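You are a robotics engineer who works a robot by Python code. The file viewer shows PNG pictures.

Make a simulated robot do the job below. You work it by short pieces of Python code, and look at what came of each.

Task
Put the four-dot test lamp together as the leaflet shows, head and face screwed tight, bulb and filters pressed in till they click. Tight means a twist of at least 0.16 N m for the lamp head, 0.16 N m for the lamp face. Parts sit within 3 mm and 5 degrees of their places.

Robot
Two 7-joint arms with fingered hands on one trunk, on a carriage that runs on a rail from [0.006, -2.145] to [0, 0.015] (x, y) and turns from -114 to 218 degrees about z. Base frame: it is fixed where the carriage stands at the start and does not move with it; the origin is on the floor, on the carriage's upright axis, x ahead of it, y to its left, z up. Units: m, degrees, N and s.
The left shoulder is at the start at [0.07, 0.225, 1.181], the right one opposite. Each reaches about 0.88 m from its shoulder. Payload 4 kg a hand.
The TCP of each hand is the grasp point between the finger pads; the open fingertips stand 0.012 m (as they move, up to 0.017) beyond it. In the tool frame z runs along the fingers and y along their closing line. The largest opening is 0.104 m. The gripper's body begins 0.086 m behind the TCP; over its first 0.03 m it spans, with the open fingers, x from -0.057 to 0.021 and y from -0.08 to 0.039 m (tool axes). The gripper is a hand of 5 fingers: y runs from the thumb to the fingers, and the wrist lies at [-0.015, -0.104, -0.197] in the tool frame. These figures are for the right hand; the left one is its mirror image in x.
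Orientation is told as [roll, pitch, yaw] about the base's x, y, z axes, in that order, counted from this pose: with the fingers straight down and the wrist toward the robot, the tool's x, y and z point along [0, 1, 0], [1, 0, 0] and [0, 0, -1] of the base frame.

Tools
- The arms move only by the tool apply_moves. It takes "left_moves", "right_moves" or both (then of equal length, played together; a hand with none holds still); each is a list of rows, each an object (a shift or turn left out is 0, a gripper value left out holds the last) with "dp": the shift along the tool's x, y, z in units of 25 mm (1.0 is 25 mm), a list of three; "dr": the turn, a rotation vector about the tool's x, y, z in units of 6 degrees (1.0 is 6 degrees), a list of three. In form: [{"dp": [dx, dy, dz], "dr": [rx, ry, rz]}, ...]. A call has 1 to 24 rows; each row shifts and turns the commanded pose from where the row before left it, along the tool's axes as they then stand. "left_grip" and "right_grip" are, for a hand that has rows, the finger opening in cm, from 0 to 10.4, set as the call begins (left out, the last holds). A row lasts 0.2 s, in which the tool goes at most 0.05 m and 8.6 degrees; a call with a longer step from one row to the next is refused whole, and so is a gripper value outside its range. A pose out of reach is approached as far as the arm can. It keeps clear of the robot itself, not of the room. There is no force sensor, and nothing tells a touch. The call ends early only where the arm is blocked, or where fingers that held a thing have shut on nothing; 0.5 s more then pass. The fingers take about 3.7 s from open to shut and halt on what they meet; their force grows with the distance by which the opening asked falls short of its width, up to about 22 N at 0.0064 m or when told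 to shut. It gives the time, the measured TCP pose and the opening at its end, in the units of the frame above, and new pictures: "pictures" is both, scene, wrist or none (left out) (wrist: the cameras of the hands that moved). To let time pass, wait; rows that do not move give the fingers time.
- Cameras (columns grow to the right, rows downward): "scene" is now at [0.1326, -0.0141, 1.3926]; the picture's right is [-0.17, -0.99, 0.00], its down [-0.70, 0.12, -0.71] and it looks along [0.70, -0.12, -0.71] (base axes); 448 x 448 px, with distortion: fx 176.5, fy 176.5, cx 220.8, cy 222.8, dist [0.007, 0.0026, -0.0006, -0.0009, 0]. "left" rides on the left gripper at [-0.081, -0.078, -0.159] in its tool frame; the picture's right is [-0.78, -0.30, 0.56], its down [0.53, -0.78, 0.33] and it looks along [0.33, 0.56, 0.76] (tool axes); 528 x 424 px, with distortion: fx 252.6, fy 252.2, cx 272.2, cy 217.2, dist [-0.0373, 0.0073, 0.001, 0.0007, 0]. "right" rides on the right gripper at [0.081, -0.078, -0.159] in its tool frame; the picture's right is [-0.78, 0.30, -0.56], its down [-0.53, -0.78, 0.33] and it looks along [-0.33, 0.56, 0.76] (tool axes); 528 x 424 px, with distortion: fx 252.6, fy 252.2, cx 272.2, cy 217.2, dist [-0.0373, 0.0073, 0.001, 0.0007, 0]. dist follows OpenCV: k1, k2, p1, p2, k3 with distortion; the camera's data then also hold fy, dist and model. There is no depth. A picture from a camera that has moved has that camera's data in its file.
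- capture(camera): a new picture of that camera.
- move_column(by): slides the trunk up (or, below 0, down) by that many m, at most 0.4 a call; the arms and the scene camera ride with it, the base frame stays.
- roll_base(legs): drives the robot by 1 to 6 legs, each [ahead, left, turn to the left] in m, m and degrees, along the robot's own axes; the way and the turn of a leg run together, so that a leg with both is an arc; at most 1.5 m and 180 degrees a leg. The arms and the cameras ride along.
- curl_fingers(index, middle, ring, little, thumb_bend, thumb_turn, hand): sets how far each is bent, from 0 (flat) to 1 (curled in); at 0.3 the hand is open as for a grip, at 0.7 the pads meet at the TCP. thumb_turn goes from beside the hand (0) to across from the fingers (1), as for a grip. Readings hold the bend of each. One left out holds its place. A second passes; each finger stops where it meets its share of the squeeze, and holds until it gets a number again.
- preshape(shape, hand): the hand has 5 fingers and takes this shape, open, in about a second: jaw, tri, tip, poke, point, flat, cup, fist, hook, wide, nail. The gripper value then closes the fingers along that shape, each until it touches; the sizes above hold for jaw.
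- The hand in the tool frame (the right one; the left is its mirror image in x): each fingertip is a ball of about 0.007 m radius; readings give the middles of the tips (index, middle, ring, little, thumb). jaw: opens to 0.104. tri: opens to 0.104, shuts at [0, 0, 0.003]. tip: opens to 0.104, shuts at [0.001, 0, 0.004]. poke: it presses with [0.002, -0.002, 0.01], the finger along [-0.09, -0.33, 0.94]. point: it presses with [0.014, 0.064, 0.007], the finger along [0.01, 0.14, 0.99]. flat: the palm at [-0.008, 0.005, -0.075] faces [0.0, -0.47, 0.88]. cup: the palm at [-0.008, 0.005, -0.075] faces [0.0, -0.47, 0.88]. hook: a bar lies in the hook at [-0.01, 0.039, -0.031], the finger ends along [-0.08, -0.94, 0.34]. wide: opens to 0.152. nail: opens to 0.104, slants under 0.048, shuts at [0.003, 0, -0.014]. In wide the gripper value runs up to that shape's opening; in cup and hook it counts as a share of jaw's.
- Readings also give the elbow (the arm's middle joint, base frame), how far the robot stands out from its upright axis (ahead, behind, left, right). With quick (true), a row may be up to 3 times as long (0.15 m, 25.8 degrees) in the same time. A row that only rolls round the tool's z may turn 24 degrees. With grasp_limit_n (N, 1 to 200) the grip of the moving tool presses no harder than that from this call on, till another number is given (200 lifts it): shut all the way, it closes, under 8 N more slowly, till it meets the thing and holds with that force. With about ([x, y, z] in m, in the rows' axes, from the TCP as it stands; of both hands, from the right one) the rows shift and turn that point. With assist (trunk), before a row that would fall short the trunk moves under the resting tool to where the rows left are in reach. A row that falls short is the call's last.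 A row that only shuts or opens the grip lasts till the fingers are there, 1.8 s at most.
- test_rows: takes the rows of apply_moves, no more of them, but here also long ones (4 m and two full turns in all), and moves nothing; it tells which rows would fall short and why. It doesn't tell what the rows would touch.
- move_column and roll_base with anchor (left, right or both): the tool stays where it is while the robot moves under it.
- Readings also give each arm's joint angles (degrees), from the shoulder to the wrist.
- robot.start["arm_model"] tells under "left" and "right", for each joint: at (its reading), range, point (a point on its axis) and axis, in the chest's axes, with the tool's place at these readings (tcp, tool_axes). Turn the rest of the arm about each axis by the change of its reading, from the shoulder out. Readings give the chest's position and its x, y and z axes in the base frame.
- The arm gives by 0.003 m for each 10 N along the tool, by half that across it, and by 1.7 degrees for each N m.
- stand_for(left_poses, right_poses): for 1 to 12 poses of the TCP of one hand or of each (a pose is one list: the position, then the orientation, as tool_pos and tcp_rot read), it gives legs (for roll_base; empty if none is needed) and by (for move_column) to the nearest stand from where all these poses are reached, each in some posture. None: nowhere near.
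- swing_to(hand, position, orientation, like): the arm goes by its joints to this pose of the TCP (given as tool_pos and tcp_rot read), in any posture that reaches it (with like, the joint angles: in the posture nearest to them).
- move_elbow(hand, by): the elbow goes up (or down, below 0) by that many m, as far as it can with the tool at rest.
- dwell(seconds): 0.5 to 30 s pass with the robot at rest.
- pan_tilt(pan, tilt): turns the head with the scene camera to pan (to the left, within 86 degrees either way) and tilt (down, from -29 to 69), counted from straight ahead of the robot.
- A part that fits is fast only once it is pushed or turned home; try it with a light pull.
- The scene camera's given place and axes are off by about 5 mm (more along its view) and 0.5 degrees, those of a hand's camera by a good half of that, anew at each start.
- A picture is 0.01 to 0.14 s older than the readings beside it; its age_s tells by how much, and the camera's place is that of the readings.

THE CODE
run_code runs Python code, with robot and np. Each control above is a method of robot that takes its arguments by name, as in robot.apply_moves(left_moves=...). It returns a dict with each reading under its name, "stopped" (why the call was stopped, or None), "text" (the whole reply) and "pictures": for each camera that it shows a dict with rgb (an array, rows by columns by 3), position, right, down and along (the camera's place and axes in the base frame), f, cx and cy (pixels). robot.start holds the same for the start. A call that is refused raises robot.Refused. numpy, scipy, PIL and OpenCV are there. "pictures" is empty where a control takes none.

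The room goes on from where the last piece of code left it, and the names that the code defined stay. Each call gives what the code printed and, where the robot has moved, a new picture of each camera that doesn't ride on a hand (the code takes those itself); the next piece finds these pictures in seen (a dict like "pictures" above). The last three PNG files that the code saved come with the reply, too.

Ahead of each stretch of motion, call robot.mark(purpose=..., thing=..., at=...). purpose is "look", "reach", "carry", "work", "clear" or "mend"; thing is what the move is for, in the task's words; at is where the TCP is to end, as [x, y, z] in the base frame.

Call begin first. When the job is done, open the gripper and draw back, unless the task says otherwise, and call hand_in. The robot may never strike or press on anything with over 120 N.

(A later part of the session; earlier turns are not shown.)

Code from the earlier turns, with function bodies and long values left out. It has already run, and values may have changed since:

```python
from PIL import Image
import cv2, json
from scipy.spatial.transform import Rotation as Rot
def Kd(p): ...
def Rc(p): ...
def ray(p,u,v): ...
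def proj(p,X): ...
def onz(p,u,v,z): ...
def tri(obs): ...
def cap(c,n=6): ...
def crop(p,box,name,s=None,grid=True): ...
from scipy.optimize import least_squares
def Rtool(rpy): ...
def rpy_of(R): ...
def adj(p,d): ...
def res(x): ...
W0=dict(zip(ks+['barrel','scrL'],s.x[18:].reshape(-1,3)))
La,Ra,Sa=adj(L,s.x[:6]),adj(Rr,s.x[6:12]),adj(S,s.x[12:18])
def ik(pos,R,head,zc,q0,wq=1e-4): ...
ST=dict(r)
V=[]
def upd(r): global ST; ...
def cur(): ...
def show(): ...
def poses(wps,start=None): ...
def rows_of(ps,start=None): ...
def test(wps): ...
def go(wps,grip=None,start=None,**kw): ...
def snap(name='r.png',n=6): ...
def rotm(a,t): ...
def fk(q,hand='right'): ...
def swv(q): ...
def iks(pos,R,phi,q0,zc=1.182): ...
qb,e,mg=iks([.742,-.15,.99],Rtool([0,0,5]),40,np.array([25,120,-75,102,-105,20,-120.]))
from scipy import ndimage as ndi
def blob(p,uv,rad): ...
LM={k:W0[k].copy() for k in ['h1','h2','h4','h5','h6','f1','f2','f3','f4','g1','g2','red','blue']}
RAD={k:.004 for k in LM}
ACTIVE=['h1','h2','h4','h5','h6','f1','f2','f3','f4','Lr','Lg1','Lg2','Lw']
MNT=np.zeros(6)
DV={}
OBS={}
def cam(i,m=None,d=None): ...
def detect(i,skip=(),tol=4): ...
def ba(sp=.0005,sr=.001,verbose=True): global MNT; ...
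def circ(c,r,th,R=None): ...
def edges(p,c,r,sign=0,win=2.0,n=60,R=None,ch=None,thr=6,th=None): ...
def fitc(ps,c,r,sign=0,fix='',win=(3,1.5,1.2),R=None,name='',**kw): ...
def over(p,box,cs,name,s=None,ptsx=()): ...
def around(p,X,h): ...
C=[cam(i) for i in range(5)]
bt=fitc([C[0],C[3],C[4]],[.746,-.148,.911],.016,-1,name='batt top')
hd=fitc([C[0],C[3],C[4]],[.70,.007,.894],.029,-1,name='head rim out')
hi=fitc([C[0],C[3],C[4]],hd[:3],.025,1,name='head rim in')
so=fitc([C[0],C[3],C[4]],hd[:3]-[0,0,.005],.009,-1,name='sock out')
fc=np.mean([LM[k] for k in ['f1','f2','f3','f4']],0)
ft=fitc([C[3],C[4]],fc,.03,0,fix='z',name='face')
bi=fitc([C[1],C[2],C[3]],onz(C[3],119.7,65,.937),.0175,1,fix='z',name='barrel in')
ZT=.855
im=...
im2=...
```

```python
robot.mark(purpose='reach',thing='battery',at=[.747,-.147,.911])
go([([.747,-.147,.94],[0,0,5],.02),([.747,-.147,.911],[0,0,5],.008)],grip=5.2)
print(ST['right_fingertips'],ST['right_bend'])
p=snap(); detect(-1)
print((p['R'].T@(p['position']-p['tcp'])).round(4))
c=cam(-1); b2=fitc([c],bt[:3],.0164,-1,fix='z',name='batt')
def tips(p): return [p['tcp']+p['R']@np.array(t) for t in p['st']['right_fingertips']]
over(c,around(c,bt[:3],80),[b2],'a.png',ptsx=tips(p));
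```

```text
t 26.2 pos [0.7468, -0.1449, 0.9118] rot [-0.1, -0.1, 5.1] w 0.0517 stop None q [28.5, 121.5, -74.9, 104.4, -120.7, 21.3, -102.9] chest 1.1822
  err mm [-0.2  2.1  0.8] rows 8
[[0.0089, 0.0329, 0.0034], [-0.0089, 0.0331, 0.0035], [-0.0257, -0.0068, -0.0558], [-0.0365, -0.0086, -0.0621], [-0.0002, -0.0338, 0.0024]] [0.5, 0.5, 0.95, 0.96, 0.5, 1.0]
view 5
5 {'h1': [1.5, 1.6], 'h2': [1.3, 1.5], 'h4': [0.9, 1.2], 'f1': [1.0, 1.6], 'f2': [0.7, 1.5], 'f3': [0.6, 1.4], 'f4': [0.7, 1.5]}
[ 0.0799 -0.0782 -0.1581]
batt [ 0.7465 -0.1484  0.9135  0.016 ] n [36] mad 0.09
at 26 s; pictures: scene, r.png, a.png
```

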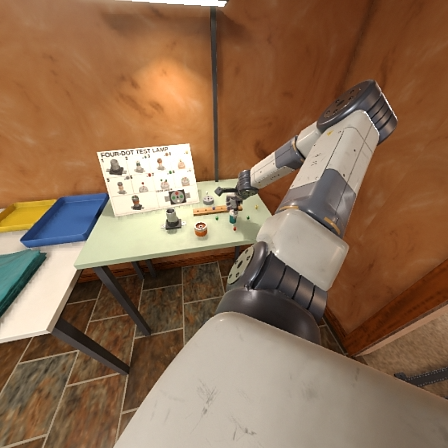

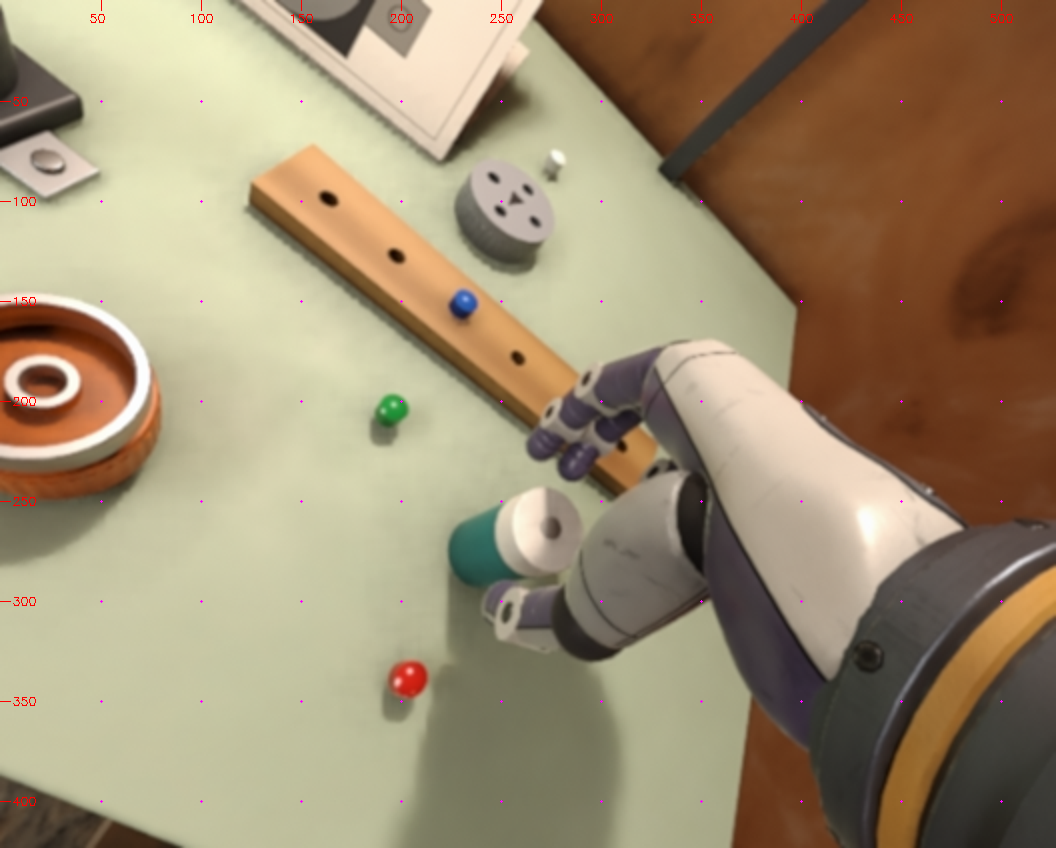

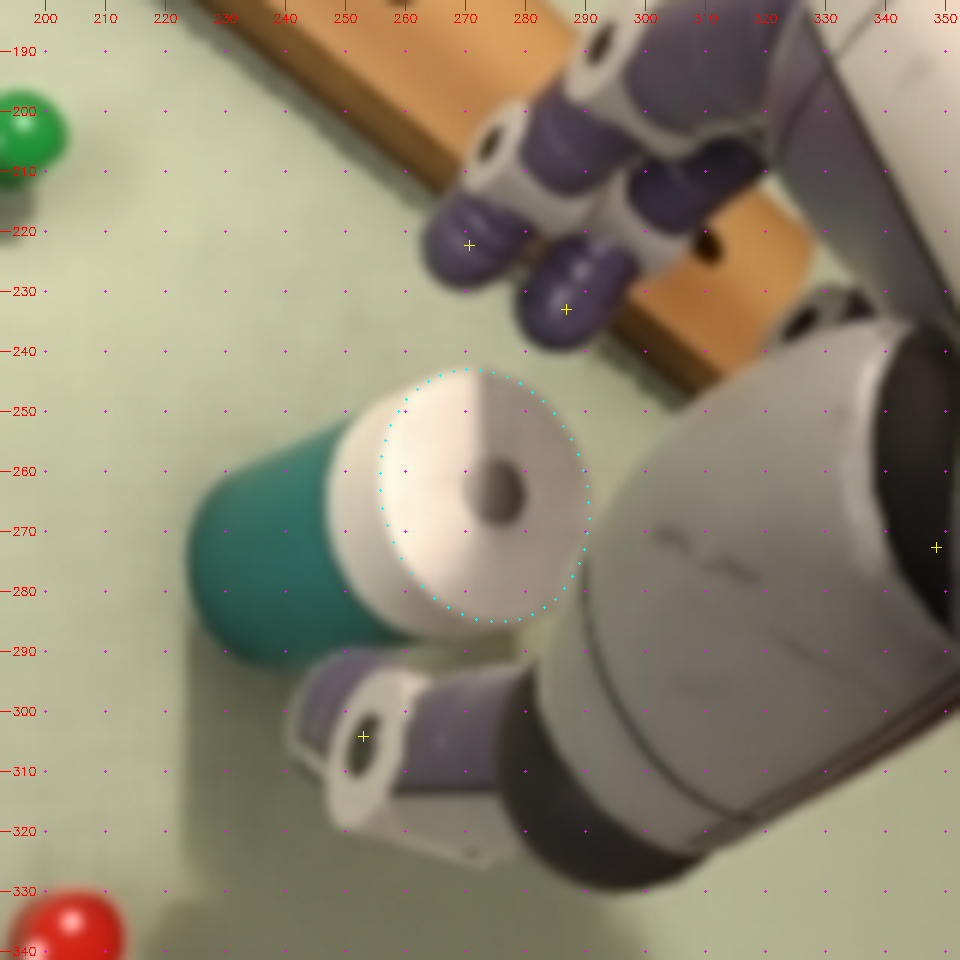

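```python
for p in V:
    if 'cpos' not in p: p['cpos'],p['cR']=np.array(p['position']),Rc(p)
def nominal():
    global Mt,MR
    Mt=np.mean([p['R'].T@(p['cpos']-p['tcp']) for p in V],0); MR=Rot.from_matrix([p['R'].T@p['cR'] for p in V]).mean().as_matrix()
nominal(); print(Mt,MR.T.round(3))
def blend(p,w):
    if 'cpos' not in p: p['cpos'],p['cR']=np.array(p['position']),Rc(p)
    p['position']=w*p['cpos']+(1-w)*(p['tcp']+p['R']@Mt)
    R=Rot.from_matrix([p['cR'],p['R']@MR]).mean([w+1e-9,1-w+1e-9]).as_matrix(); p['right'],p['down'],p['along']=R.T
for w in (1,0,.5):
    for p in V: blend(p,w)
    print(w); ba(.0005,.001,w==.5)
    if w!=.5:
        for i in DV: print(i,(DV[i]*1000).round(1))
```

```text
[ 0.08141736 -0.07809078 -0.15810743] [[-0.776  0.295 -0.557]
 [-0.534 -0.777  0.332]
 [-0.335  0.556  0.761]]
1
cost 15.3 97 mnt [-1.4  0.9 -3.6 -3.5 -0.2 -0.4] sd [1.8 1.5 2.6 2.5 2.3 2.7]
0 [-0.1 -0.   0.  -0.1  0.3  0.1]
1 [ 0.6 -0.5 -0.4 -1.1  0.  -0.9]
2 [-0.5 -0.2 -0.6 -0.   1.4 -0.9]
3 [-0.1  0.3  0.2  0.6 -0.2  0.4]
4 [ 0.4 -0.   0.4 -0.3 -1.   0.3]
5 [-0.2  0.5  0.2  0.3 -0.3  0.7]
0
cost 13.6 97 mnt [-0.9  1.4 -3.2 -2.3 -1.4  0.8] sd [1.7 1.5 2.6 2.5 2.3 2.8]
0 [ 0.1  0.1 -0.1  0.2  0.3 -0.2]
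1 [ 0.5 -0.1  0.1 -0.4 -0.8  0.1]
2 [-0.2  0.  -0.6 -0.4  1.1 -0.1]
3 [-0.3 -0.3  0.6  0.1 -0.5  0.1]
4 [ 0.1  1.   0.1  1.  -0.2  0.2]
5 [-0.2 -0.5 -0.1 -0.4  0.1 -0.3]
0.5
cost 11.3 97 mnt [-1.2  1.2 -3.5 -3.1 -0.9  0.3] sd [1.8 1.5 2.6 2.5 2.2 2.7]
0 [ 0.   0.  -0.   0.1  0.3 -0. ]
1 [ 0.5 -0.3 -0.2 -0.7 -0.4 -0.4]
2 [-0.3 -0.1 -0.6 -0.2  1.3 -0.5]
3 [-0.2 -0.   0.4  0.4 -0.3  0.3]
4 [ 0.3  0.4  0.3  0.3 -0.6  0.3]
5 [-0.2 -0.   0.1 -0.1 -0.1  0.2]
Lg1 [0.9463 0.1254 0.8943]
Lg2 [0.9487 0.0838 0.8964]
Lr [0.957  0.1053 0.9134]
Lw [0.9379 0.1035 0.8776]
f1 [ 0.9336 -0.04    0.8772]
f2 [ 0.9495 -0.0592  0.877 ]
f3 [ 0.9302 -0.0749  0.877 ]
f4 [ 0.9142 -0.0557  0.8773]
h1 [0.843  0.0078 0.8677]
h2 [ 0.8432 -0.0322  0.8674]
h4 [ 0.8428 -0.1126  0.8676]
h5 [ 0.8425 -0.1525  0.8681]
h6 [ 0.8426 -0.1926  0.8677]
at 26 s; pictures: none, as the robot has not moved
```

```python
def est(i=-1):
    i%=len(V); c=cam(i,np.zeros(6)); R=Rc(c)@MR.T; return c['position']-R@Mt,R
def tips(i=-1):
    t,R=est(i); return [t+R@np.array(x) for x in V[i]['st']['right_fingertips']]
def toolcam(i=-1):
    q=dict(V[i]); q['position']=Mt+MR@MNT[:3]; R=MR@Rot.from_rotvec(MNT[3:]).as_matrix(); q['right'],q['down'],q['along']=R.T; return q
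def look(name='r.png',skip=(),tol=3,full=True):
    p=snap(name); nominal()
    for v in V: blend(v,.5)
    detect(-1,skip,tol); ba(verbose=False); t,R=est(); print('est',t.round(4),rpy_of(R).round(2),'dv',(DV.get(len(V)-1,np.zeros(6))*1000).round(1)); return cam(-1)
bt=fitc([cam(3),cam(4),cam(5)],bt[:3],.0164,-1,name='batt')
t,R=est(); print(t,R.T@(bt[:3]-t))
print(fitc([cam(3),cam(4),cam(5)],[*bt[:2],.855],.0165,1,fix='xyr',th=np.radians(np.linspace(90,190,20)),name='bottom'))
c=cam(-1);over(c,around(c,bt[:3],60),[bt],'a.png',ptsx=tips());
```

```text
batt [ 0.7451 -0.1481  0.9134  0.0163] n [60, 58, 36] mad 0.1
[ 0.74647445 -0.14574413  0.91183052] [-0.00226496 -0.00155755 -0.00153156]
bottom [ 0.7451 -0.1481  0.8557  0.0165] n [20, 20, 20] mad 0.2
[ 0.74512156 -0.14813509  0.85567906  0.0165    ]
at 26 s; pictures: a.png
```

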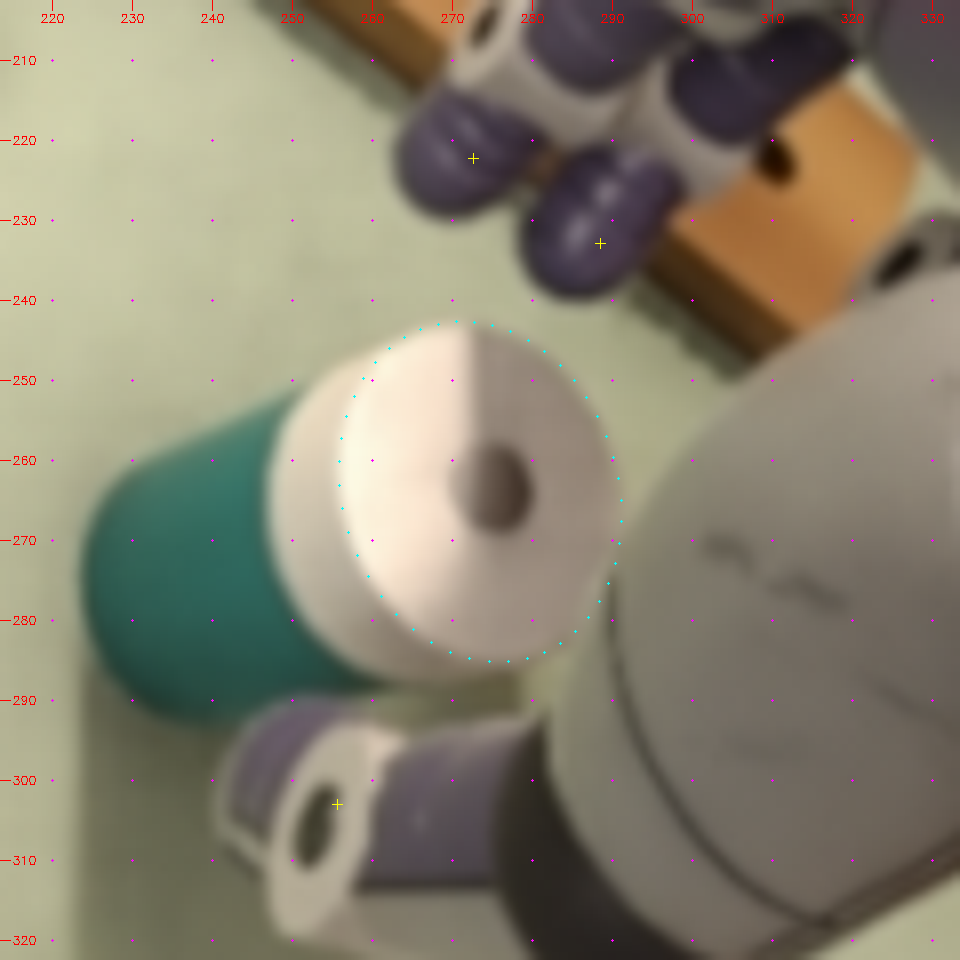

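```python
def ballfit(i,k,a0=90,a1=260,r=None):
    c=toolcam(i); X=np.array(V[i]['st']['right_fingertips'][k]); uv=proj(c,X)[0]; rp=.007*252.5/((X-c['position'])@c['along']); x=np.r_[uv,rp]
    g=V[i]['avg'].mean(2); th=np.radians(np.linspace(a0,a1,25)); n=np.c_[np.cos(th),np.sin(th)]
    for win in (3.5,2,1.5):
        s=np.arange(-win-.5,win+.51,.1); E=[]
        for b in n:
            xy=x[:2]+(x[2]+s[:,None])*b; I=ndi.map_coordinates(g,[xy[:,1],xy[:,0]],order=3); d=I[10:]-I[:-10]; E.append(xy[d.argmax()+5])
        E=np.array(E); o=least_squares(lambda y:np.r_[np.linalg.norm(E-y[:2],axis=1)-y[2],(y[2]-rp)*.5],x,loss='cauchy',f_scale=.3); x=o.x
    print(i,k,'pred',uv.round(1),round(rp,2),'fit',x.round(2),np.median(abs(o.fun)).round(2)); return X,x[:2]
TIPO=[ballfit(5,0,50,230),ballfit(5,1,40,190),ballfit(4,0,60,230),ballfit(3,0,60,230)]
def ba(sp=.0005,sr=.001,verbose=True):
    global MNT
    vs=sorted(i for i in OBS if OBS[i]); kk=sorted({k for i in vs for k in OBS[i]})
    def f(x):
        m=x[:6]; X=dict(zip(kk,x[6:6+3*len(kk)].reshape(-1,3))); D=x[6+3*len(kk):].reshape(-1,6); o=[m/np.array([.002,.002,.003,.004,.004,.004])]
        q=dict(V[0]); q['position']=Mt+MR@m[:3]; q['right'],q['down'],q['along']=(MR@Rot.from_rotvec(m[3:]).as_matrix()).T
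        o.append(((proj(q,[t[0] for t in TIPO])-[t[1] for t in TIPO])/TIPS).ravel())
        for i,d in zip(vs,D):
            ko=list(OBS[i]); o.append(((proj(cam(i,m,d),[X[k] for k in ko])-[OBS[i][k] for k in ko])/.15).ravel()); o.append(d/np.array([sp]*3+[sr]*3))
        return np.concatenate(o)
    x0=np.r_[MNT,np.ravel([LM[k] for k in kk]),np.ravel([DV.get(i,np.zeros(6)) for i in vs])]
    ng=6+3*len(kk); own=np.concatenate([[-1]*(6+2*len(TIPO))]+[[j]*(2*len(OBS[i])+6) for j,i in enumerate(vs)])
    def jac(x):
        f0=f(x); J=np.zeros((len(f0),len(x))); rr=np.where(own>=0)[0]
        for a in range(ng):
            y=x.copy(); y[a]+=1e-6; J[:,a]=(f(y)-f0)/1e-6
        for a in range(6):
            y=x.copy(); y[ng+a::6]+=1e-6; J[rr,ng+6*own[rr]+a]=((f(y)-f0)/1e-6)[rr]
        return J
    s=least_squares(f,x0,jac,x_scale=.001,loss='soft_l1',f_scale=2,max_nfev=8,ftol=1e-4); x=s.x; MNT=x[:6]
    LM.update(zip(kk,x[6:ng].reshape(-1,3))); DV.update(zip(vs,x[ng:].reshape(-1,6)))
    sd=np.sqrt(np.diag(np.linalg.inv(s.jac.T@s.jac)))
    print('cost',round(s.cost,1),len(s.fun)-len(x),'mnt',(MNT*1000).round(1),'sd',(sd[:6]*1000).round(1))
    if verbose:
        for i in vs: print(i,(DV[i]*1000).round(1))
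        for k in kk: print(k,LM[k].round(4))
TIPS=1.5
ba(verbose=False)
bt=fitc([cam(3),cam(4),cam(5)],bt[:3],.0164,-1,name='batt')
t,R=est(); print(t,R.T@(bt[:3]-t))
```

```text
5 0 pred [272.6 222.3] 8.32 fit [270.09 222.74   7.44] 0.02
5 1 pred [288.6 233. ] 8.09 fit [285.77 232.7    7.64] 0.01
4 0 pred [282.2 200.6] 7.8 fit [279.49 200.74   7.16] 0.02
3 0 pred [283.3 201.5] 7.78 fit [281.35 201.74   7.22] 0.07
cost 12.2 105 mnt [ 0.7  1.  -5.1 -3.2 -0.7  0.6] sd [0.8 0.8 2.1 2.4 2.2 2.6]
batt [ 0.7451 -0.1489  0.9158  0.0163] n [60, 58, 37] mad 0.1
[ 0.74658177 -0.14575999  0.91186075] [-0.00305194 -0.00173366 -0.00388539]
at 26 s; pictures: none, as the robot has not moved
```

```python
def grip(w,lim=None,n=1):
    kw={} if lim is None else {'grasp_limit_n':lim}
    upd(robot.apply_moves(right_moves=[{'dp':[0,0,0]}]*n,right_grip=w,**kw)); show(); print(ST['right_fingertips'][:2],ST['right_fingertips'][4],ST['right_bend'])
robot.mark(purpose='reach',thing='battery',at=[.745,-.1487,.908])
go([([.7455,-.1487,.908],[0,0,5],.004)],start=est())
grip(0,14)
c=look()
tc=toolcam(); b3=fitc([tc],[0,0,-.008],.0163,-1,fix='r',name='batt in hand')
over(tc,around(tc,[0,0,0],60),[b3,b3+[0,0,.058,0]],'a.png');
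```

```text
t 27.1 pos [0.7454, -0.1507, 0.908] rot [0.0, 0.4, 5.0] w 0.0517 stop None q [28.1, 121.4, -75.6, 104.1, -120.1, 20.4, -103.3] chest 1.1822
  err mm [-0.1 -2.   0. ] rows 2
t 29.5 pos [0.7454, -0.1508, 0.908] rot [0.1, 0.3, 5.0] w 0.0261 stop None q [28.2, 121.4, -75.6, 104.1, -120.2, 20.4, -103.2] chest 1.1822
[[0.0095, 0.0178, 0.0047], [-0.009, 0.0155, 0.0038]] [0.0004, -0.0239, 0.0032] [0.62, 0.63, 0.99, 1.0, 0.57, 1.0]
view 6
Traceback (most recent call last):
  File "code19", line 8, in <module>
    c=look()
  File "code17", line 9, in look
    p=snap(name); nominal()
                  ~~~~~~~^^
  File "code16", line 6, in nominal
    Mt=np.mean([p['R'].T@(p['cpos']-p['tcp']) for p in V],0); MR=Rot.from_matrix([p['R'].T@p['cR'] for p in V]).mean().as_matrix()
                          ~^^^^^^^^
KeyError: 'cpos'
at 29 s; pictures: scene, r.png
```

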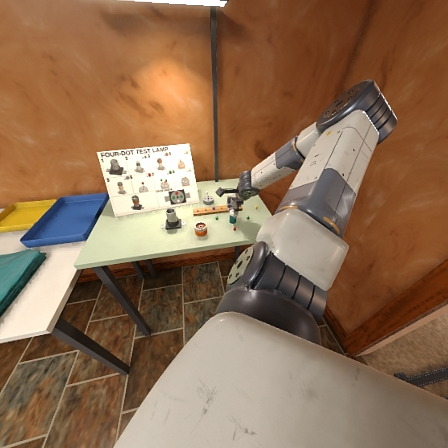

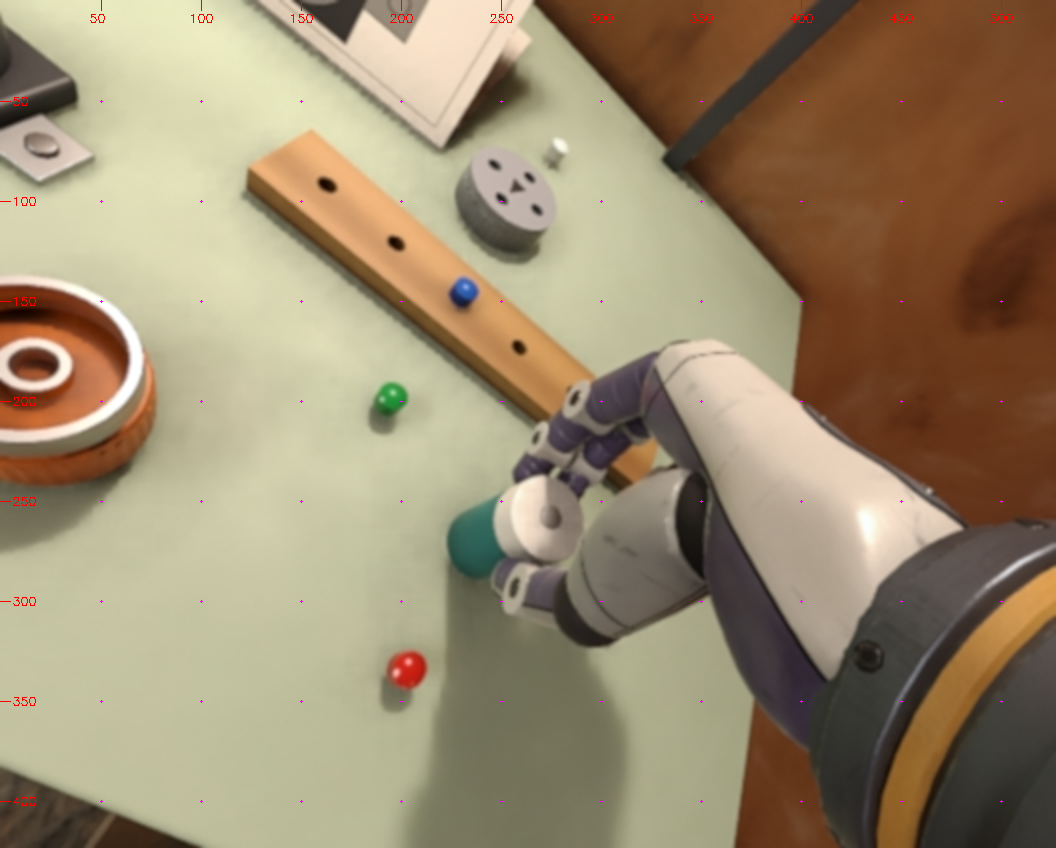

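```python
def fuse(skip=(),tol=3):
    p=V[-1]
    if 'cpos' not in p: p['cpos'],p['cR']=np.array(p['position']),Rc(p)
    nominal()
    for v in V: blend(v,.5)
    detect(-1,skip,tol); ba(verbose=False); t,R=est(); print('est',t.round(4),rpy_of(R).round(2),'dv',(DV.get(len(V)-1,np.zeros(6))*1000).round(1)); return cam(-1)
def look(name='r.png',skip=(),tol=3):
    snap(name); return fuse(skip,tol)
c=fuse()
print(V[-1]['cpos']-V[-1]['R']@Mt)
tc=toolcam(); b3=fitc([tc],[0,-.002,-.008],.0163,-1,fix='r',name='batt in hand')
b3=fitc([tc],[0,-.002,-.0078],.0163,-1,fix='z',name='batt in hand')
over(tc,around(tc,[0,0,0],60),[b3,b3+[0,0,.058,0]],'a.png');
test([([.745,-.15,.96],[0,0,5],.02),([.755,-.08,1.01],[0,0,10]),([.772,.126,1.012],[0,0,20],.04)])
```

```text
6 {'h1': [0.8, -0.3], 'h2': [0.9, -0.2], 'h4': [0.7, -0.1], 'h5': [1.1, 2.3], 'f1': [0.6, -0.3], 'f2': [0.7, -0.2], 'f3': [0.7, -0.2], 'f4': [0.7, -0.2]}
cost 40.3 121 mnt [ 0.6  1.  -4.7 -3.3 -0.1  0.4] sd [0.8 0.7 2.1 2.3 2.  2.6]
est [ 0.7453 -0.1496  0.9075] [0.09 0.37 5.03] dv [ 0.1  0.4 -0.5 -0.1  0.4  0.4]
[ 0.74526204 -0.14925609  0.90820915]
batt in hand [ 0.0016 -0.0007 -0.0092  0.0163] n [41] mad 0.1
batt in hand [ 0.0009  0.     -0.0078  0.0164] n [41] mad 0.09
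every row is in reach
right fingertips at the last pose, as now bent (base frame): [[0.787, 0.142, 1.008], [0.791, 0.124, 1.008], [0.775, 0.101, 1.073], [0.777, 0.09, 1.079], [0.75, 0.119, 1.009]]
at 29 s; pictures: scene, a.png
```

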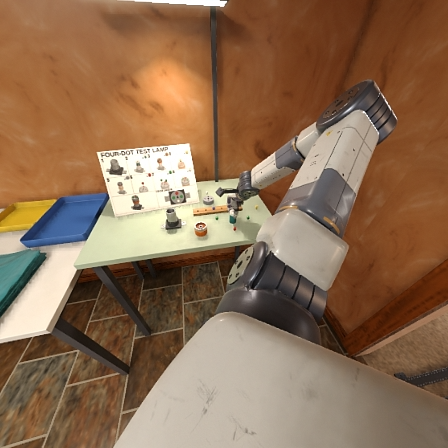

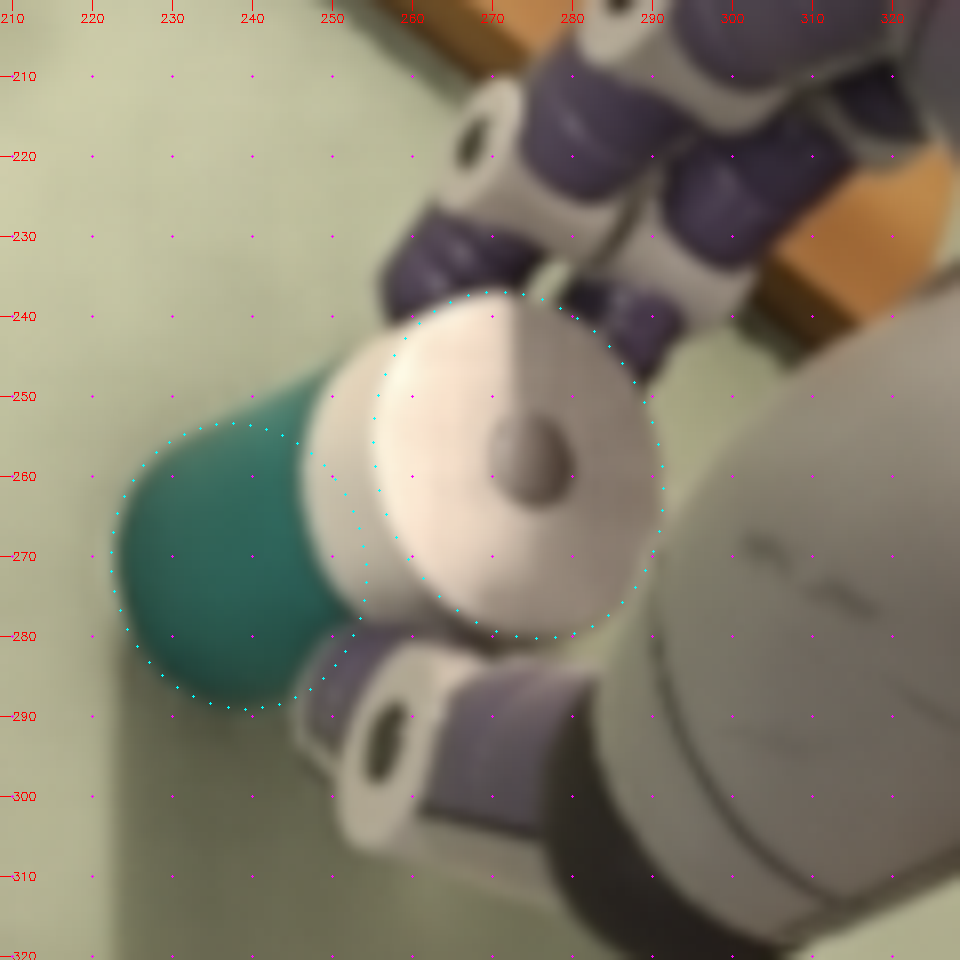

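```python
OBS[6].pop('h5')
def detect(i,skip=(),tol=4):
    i%=len(V); c=cam(i); OBS[i]={}; D={}
    for k in ACTIVE:
        if k in skip: continue
        z=(LM[k]-c['position'])@c['along']
        if z<.05 or np.linalg.norm(LM[k]-c['position'])>1.8*z: continue
        uv=proj(c,LM[k])[0]; b=blob(c,uv,RAD[k]*252/z)
        if b is not None and np.linalg.norm(b-uv)<tol: OBS[i][k]=b; D[k]=b-uv
    if len(D)>2:
        md=np.median(list(D.values()),0)
        for k in D:
            if np.linalg.norm(D[k]-md)>1.2: OBS[i].pop(k)
    print(i,{k+('' if k in OBS[i] else '!'):d.round(1).tolist() for k,d in D.items()})
robot.mark(purpose='carry',thing='battery',at=[.772,.126,1.005])
go([([.745,-.149,.945],[0,0,5],.02),([.748,-.125,.985],[0,0,6]),([.753,-.07,1.012],[0,0,8]),([.769,.095,1.014],[0,0,14],.04),([.772,.126,1.005],[0,0,15],.018)],start=est())
c=look()
```

```text
t 33.0 pos [0.7734, 0.1266, 1.0067] rot [0.1, -0.1, 14.5] w 0.023 stop None q [-20.3, 122.2, -5.2, 95.7, -98.8, 41.2, -109.5] chest 1.18
  err mm [1.4 0.6 1.7] rows 14
view 7
7 {'h1': [1.2, -0.1], 'h4': [0.4, 0.8], 'h5': [-0.1, 0.0], 'h6': [0.4, 0.5], 'f1': [-0.2, -0.1]}
cost 28.4 129 mnt [ 0.6  1.  -5.4 -3.2  0.1  1. ] sd [0.7 0.7 2.1 2.1 1.9 1.8]
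est [0.7735 0.1263 1.0067] [ 0.16 -0.11 14.58] dv [-0.   0.2 -0.1 -0.1 -0.2  1. ]
at 33 s; pictures: scene, r.png
```

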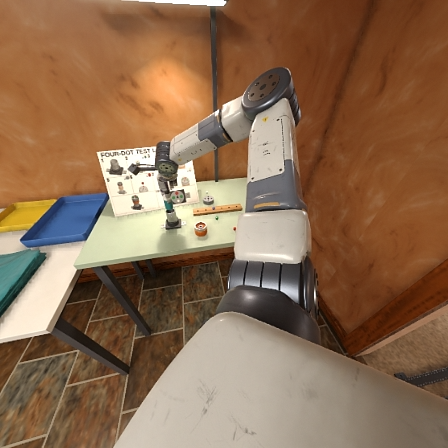

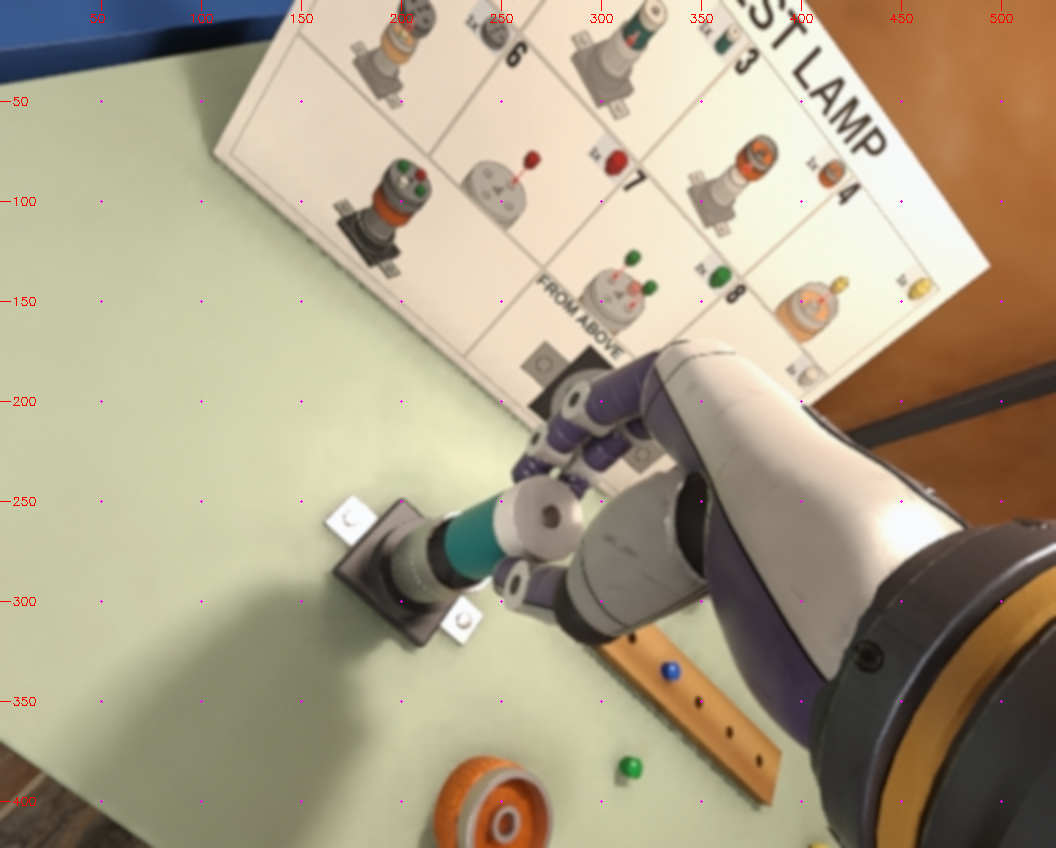

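```python
print(ST['right_fingertips'],ST['right_bend'])
HM=np.zeros((424,528),np.uint8)
cv2.fillPoly(HM,[np.array([[270,192],[325,166],[365,163],[425,205],[485,255],[527,252],[527,423],[398,423],[398,375],[365,345],[345,312],[305,328],[275,322],[272,290],[288,255],[262,232]])],1)
_blob=blob
def blob(p,uv,rad):
    u,v=int(uv[0]),int(uv[1])
    if not(0<=u<528 and 0<=v<424) or HM[v,u]: return None
    return _blob(p,uv,rad)
for k,a,b,rd in [('Ig',(261.7,22.5),(359.5,138),.009),('Iy',(340.7,30.5),(459,144),.009),('Pg1',(229,13),(315.7,128.5),.006),('Pg2',(235.3,26.7),(324.3,143.6),.006)]:
    LM[k],e=tri([(cam(3),*a),(cam(7),*b)]); RAD[k]=rd; ACTIVE.append(k); print(k,LM[k],e)
for i in (1,2,3,7): detect(i,tol=3)
ba(verbose=False)
C=[cam(i) for i in range(len(V))]
x=np.r_[.772,.126,.94,.0174]
for w in (3,1.5,1.2):
    E=[(C[i],edges(C[i],x[:3],x[3],1,w)) for i in (1,2,3)]+[(C[7],edges(C[7],x[:3],x[3],1,w,th=np.radians(np.linspace(70,230,60))))]
    s=least_squares(lambda z:np.concatenate([np.sum((proj(p,circ(z[:3],z[3],e[:,0]))-e[:,1:3])*e[:,3:],1) for p,e in E]),x,x_scale=.001,loss='cauchy',f_scale=.3); x=s.x
bar=x; print('barrel',bar.round(4),np.median(abs(s.fun)))
tc=toolcam(); b3=fitc([tc],[0,0,-.0085],.0163,0,fix='z',name='top'); b4=fitc([tc],b3[:3]+[0,0,.058],.0163,-1,fix='zr',ch=[-.3,.7,.6],th=np.radians(np.linspace(-125,35,40)),name='bottom')
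t,R=est(); print('barrel in tool',R.T@(bar[:3]-t),t,rpy_of(R))
over(C[7],around(C[7],bar[:3]+[0,0,.02],60),[bar,[*(t+R@b4[:3]),.0163],[*(t+R@b3[:3]),.0163]],'a.png');
```

```text
[[0.0089, 0.0166, 0.0044], [-0.009, 0.0155, 0.0038], [-0.0246, -0.0035, -0.0663], [-0.0373, -0.0059, -0.07], [-0.0006, -0.0233, 0.0027]] [0.62, 0.63, 1.0, 1.0, 0.58, 1.0]
Ig [1.00716131 0.11853146 1.01217526] [0.0001, 0.0001]
Iy [1.06266035 0.02290622 1.08792804] [0.0002, 0.0002]
Pg1 [0.98559706 0.16786983 0.98436972] [0.0005, 0.0005]
Pg2 [0.9850711  0.14463487 0.97953972] [0.0002, 0.0002]
1 {'h1': [-0.1, -0.0], 'h2': [-0.1, -0.1], 'h4': [-0.0, 0.0], 'h5': [0.1, 0.1], 'h6': [-0.0, -0.0], 'f1': [-0.1, -0.1], 'f2': [0.0, -0.0], 'f3': [0.1, 0.1], 'f4': [-0.1, 0.1], 'Lr': [-0.0, -0.0], 'Lg1': [-0.0, -0.0], 'Lg2': [0.0, -0.0], 'Lw': [0.0, 0.0], 'Ig': [-0.2, -0.1], 'Iy': [-0.4, -0.3], 'Pg1': [-0.3, 0.0]}
2 {'h1': [-0.0, -0.0], 'h2': [0.1, -0.0], 'h4': [0.1, 0.0], 'h5': [0.0, -0.0], 'h6': [-0.0, 0.0], 'f1': [-0.1, -0.0], 'f2': [0.1, 0.0], 'f3': [0.0, -0.0], 'f4': [0.0, 0.0], 'Lr': [-0.1, 0.0], 'Lg1': [0.0, -0.0], 'Lg2': [-0.1, -0.0], 'Lw': [0.0, -0.0], 'Ig': [-0.0, -0.1], 'Iy': [-0.5, -0.0], 'Pg1': [-0.2, 0.1], 'Pg2!': [-2.9, 0.4]}
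3 {'h1': [-0.1, -0.0], 'h2': [0.0, -0.0], 'h4': [0.1, -0.0], 'h5': [-0.0, -0.1], 'h6': [-0.0, 0.0], 'f1': [-0.0, -0.0], 'f2': [-0.1, -0.1], 'f3': [-0.0, 0.0], 'f4': [0.0, 0.0], 'Lr': [-0.0, 0.0], 'Lg1': [0.0, 0.0], 'Lg2': [0.0, 0.0], 'Lw': [0.0, 0.0], 'Ig': [-0.1, -0.0], 'Iy': [-0.5, -0.1], 'Pg1': [-0.3, 0.2], 'Pg2!': [-2.9, 0.4]}
7 {'h4': [-0.0, 0.1], 'h5': [-0.1, 0.1], 'h6': [0.0, 0.0], 'Ig': [0.0, 0.2], 'Iy': [-0.0, 0.1], 'Pg1': [-0.2, 0.5]}
cost 15.3 140 mnt [ 0.6  1.3 -5.5 -1.7 -0.2 -0.1] sd [0.7 0.7 2.1 1.8 1.9 1.7]
barrel [0.7724 0.1264 0.9404 0.0174] 0.10048826040099096
top [ 0.0005 -0.0003 -0.0085  0.0161] n [52] mad 0.18
bottom [ 0.0014 -0.001   0.0495  0.0163] n [33] mad 0.09
barrel in tool [ 0.00033638 -0.00125525  0.06620697] [0.7736276  0.12617356 1.00655842] [ 0.18838759 -0.10985028 14.53454943]
at 33 s; pictures: a.png
```

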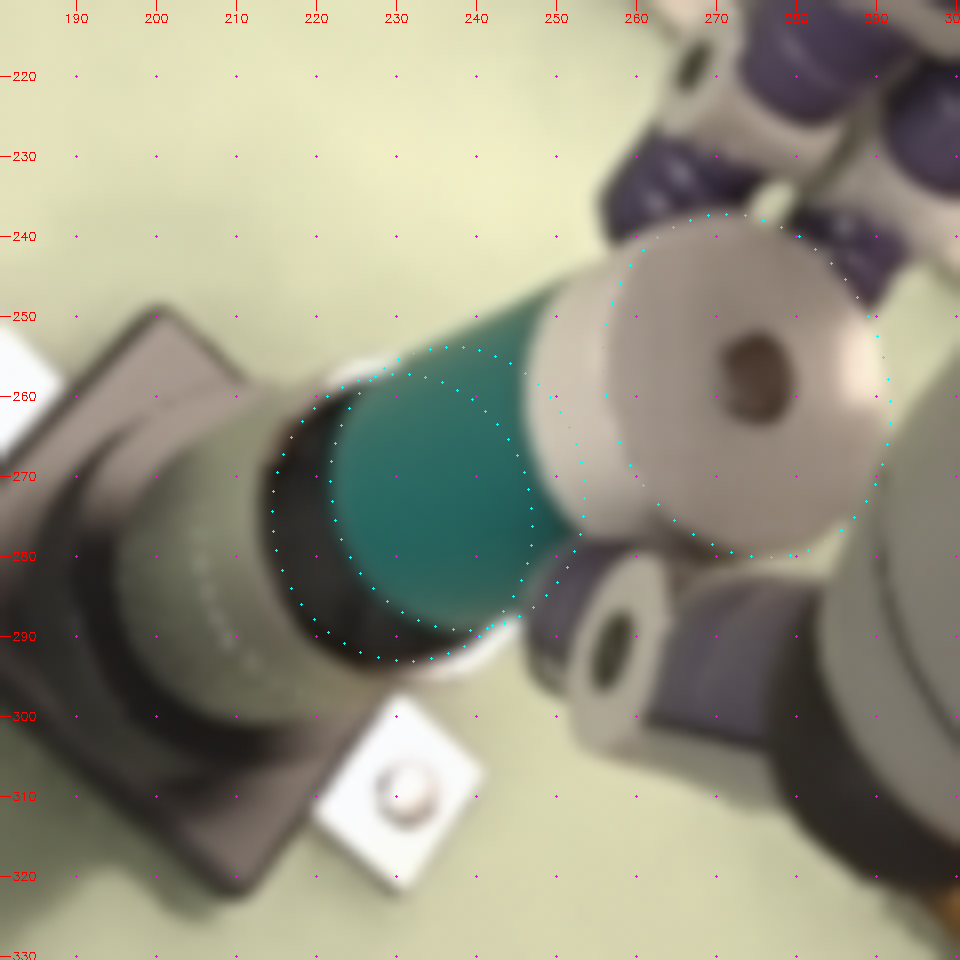

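```python
ACTIVE.remove('Pg2')
def rel(steps,grip=None,**kw):
    rows=[]
    for st in steps:
        dp,n=np.array(st[0],float),st[1]; dr=np.array(st[2],float) if len(st)>2 else np.zeros(3)
        rows+=[{'dp':[float(x) for x in dp/n/.025],'dr':[float(x) for x in dr/n/6]}]*n
    if grip is not None: kw['right_grip']=grip
    upd(robot.apply_moves(right_moves=rows,**kw)); show()
robot.mark(purpose='carry',thing='battery',at=[.773,.1255,.954])
rel([([-.0008,-.0003,.011],2),([0,0,.012],4)])
c=look(None)
tc=toolcam(); b3=fitc([tc],[0,0,-.0085],.0163,0,fix='z',name='top')
t,R=est(); print('barrel in tool',R.T@(bar[:3]-t))
over(c,around(c,bar[:3]+[0,0,.02],60),[bar,[*(t+R@b4[:3]),.0163],[*(t+R@b3[:3]),.0163]],'a.png');
```

```text
t 34.5 pos [0.7726, 0.1255, 0.9827] rot [0.2, -0.1, 14.6] w 0.0229 stop None q [-23.2, 121.3, -5.0, 95.8, -102.3, 39.3, -106.3] chest 1.18
view 8
8 {'h4': [-0.6, 0.2], 'h5': [-0.6, 0.3], 'h6': [-0.5, 0.2], 'Ig': [-0.7, -0.1], 'Iy': [-0.5, -0.1], 'Pg1': [-0.7, -0.2]}
cost 17.1 152 mnt [ 0.6  1.5 -5.5 -1.2 -0.3 -1.2] sd [0.7 0.7 2.  1.7 1.8 1.4]
est [0.7736 0.1251 0.9832] [ 0.23 -0.13 14.62] dv [ 0.5 -0.4  0.  -0.2 -0.3  0. ]
top [ 0.0004 -0.0003 -0.0085  0.0162] n [49] mad 0.2
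barrel in tool [ 0.00140006 -0.00095941  0.0428112 ]
at 35 s; pictures: scene, a.png
```

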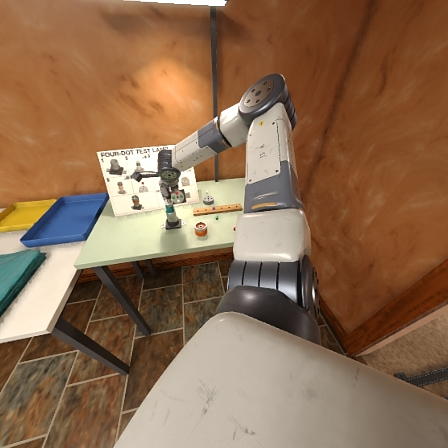

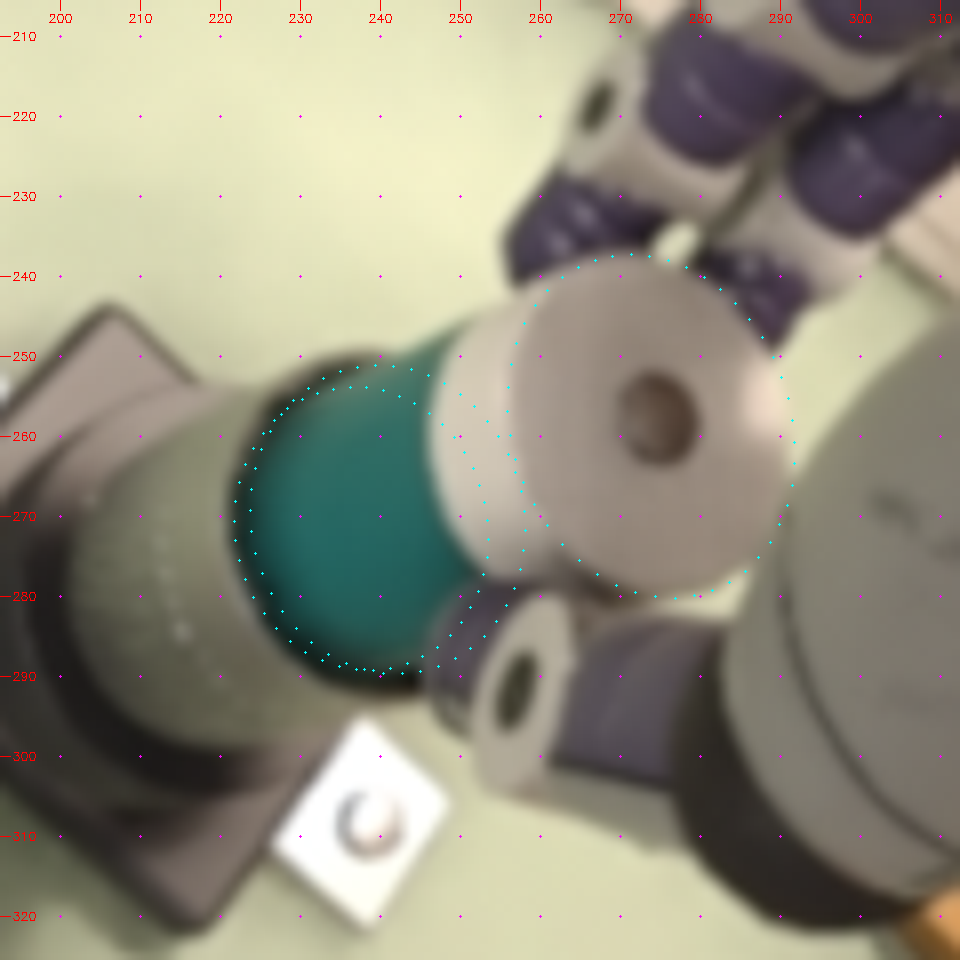

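```python
rel([([.0005,-.0003,.030],5)])
robot.mark(purpose='clear',thing='battery',at=[.765,.11,.985])
grip(4.6)
go([([.773,.125,.975],[0,0,15],.012),([.765,.11,.985],[0,0,22],.02)],grip=7.6)
c=look()
bi=fitc([c],bar[:3],.0174,1,fix='z')
a=over(c,around(c,bar[:3],60),[bar],None,5)
C=[cam(i) for i in range(len(V))]
hi=fitc([C[i] for i in (0,3,4,7)],hi[:3]+[0,0,.002],.0216,1,name='head rim in')
hi=fitc([C[i] for i in (0,3,4,7)],hi[:3],.0216,1,name='head rim in')
cs=[[*hi[:2],hi[2]-d,r_] for d,r_ in [(0,.025),(.008,.025),(.014,.028),(.030,.028)]]
Image.fromarray(np.vstack([np.hstack([a,over(C[0],around(C[0],hi[:3]-[0,0,.02],30),cs,None,10)]),np.hstack([over(C[3],around(C[3],hi[:3]-[0,0,.02],30),cs,None,10),over(c,around(c,hi[:3]-[0,0,.02],50),cs,None,6)])])).save('a.png')
```

```text
t 35.8 pos [0.7731, 0.125, 0.9535] rot [0.1, -0.1, 14.6] w 0.0223 stop None q [-28.1, 120.2, -3.6, 95.5, -107.0, 37.3, -101.7] chest 1.1801
t 37.4 pos [0.7721, 0.1259, 0.9546] rot [0.1, -0.1, 14.5] w 0.0453 stop None q [-28.2, 120.2, -3.6, 95.5, -107.2, 37.2, -101.5] chest 1.18
[[0.0095, 0.03, 0.0044], [-0.0075, 0.0299, 0.0038]] [-0.0001, -0.0313, 0.0023] [0.52, 0.52, 0.96, 0.96, 0.53, 1.0]
t 39.2 pos [0.7674, 0.1086, 0.9834] rot [0.2, -0.2, 22.4] w 0.0781 stop None q [-15.0, 118.2, -11.7, 97.8, -101.0, 35.5, -117.5] chest 1.1804
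  err mm [ 2.4 -1.4 -1.6] rows 3
view 9
9 {'h4': [-0.5, -0.1], 'h5': [-0.5, -0.1], 'h6': [-0.5, -0.1], 'Ig': [-0.4, -0.5], 'Iy': [-0.3, -0.3], 'Pg1': [-0.5, -0.5]}
cost 18.3 164 mnt [ 0.7  1.8 -6.  -0.9 -0.4 -1.6] sd [0.7 0.7 2.  1.7 1.8 1.3]
est [0.7673 0.1091 0.9836] [ 0.15 -0.21 22.44] dv [ 0.3 -0.4 -0.1 -0.5 -0.2  0. ]
 [0.7712 0.1275 0.9404 0.0188] n [36] mad 0.28
head rim in [0.6979 0.0058 0.8981 0.0217] n [60, 60, 60, 36] mad 0.2
head rim in [0.6979 0.0058 0.8981 0.0217] n [60, 60, 60, 36] mad 0.2
at 39 s; pictures: scene, r.png, a.png
```

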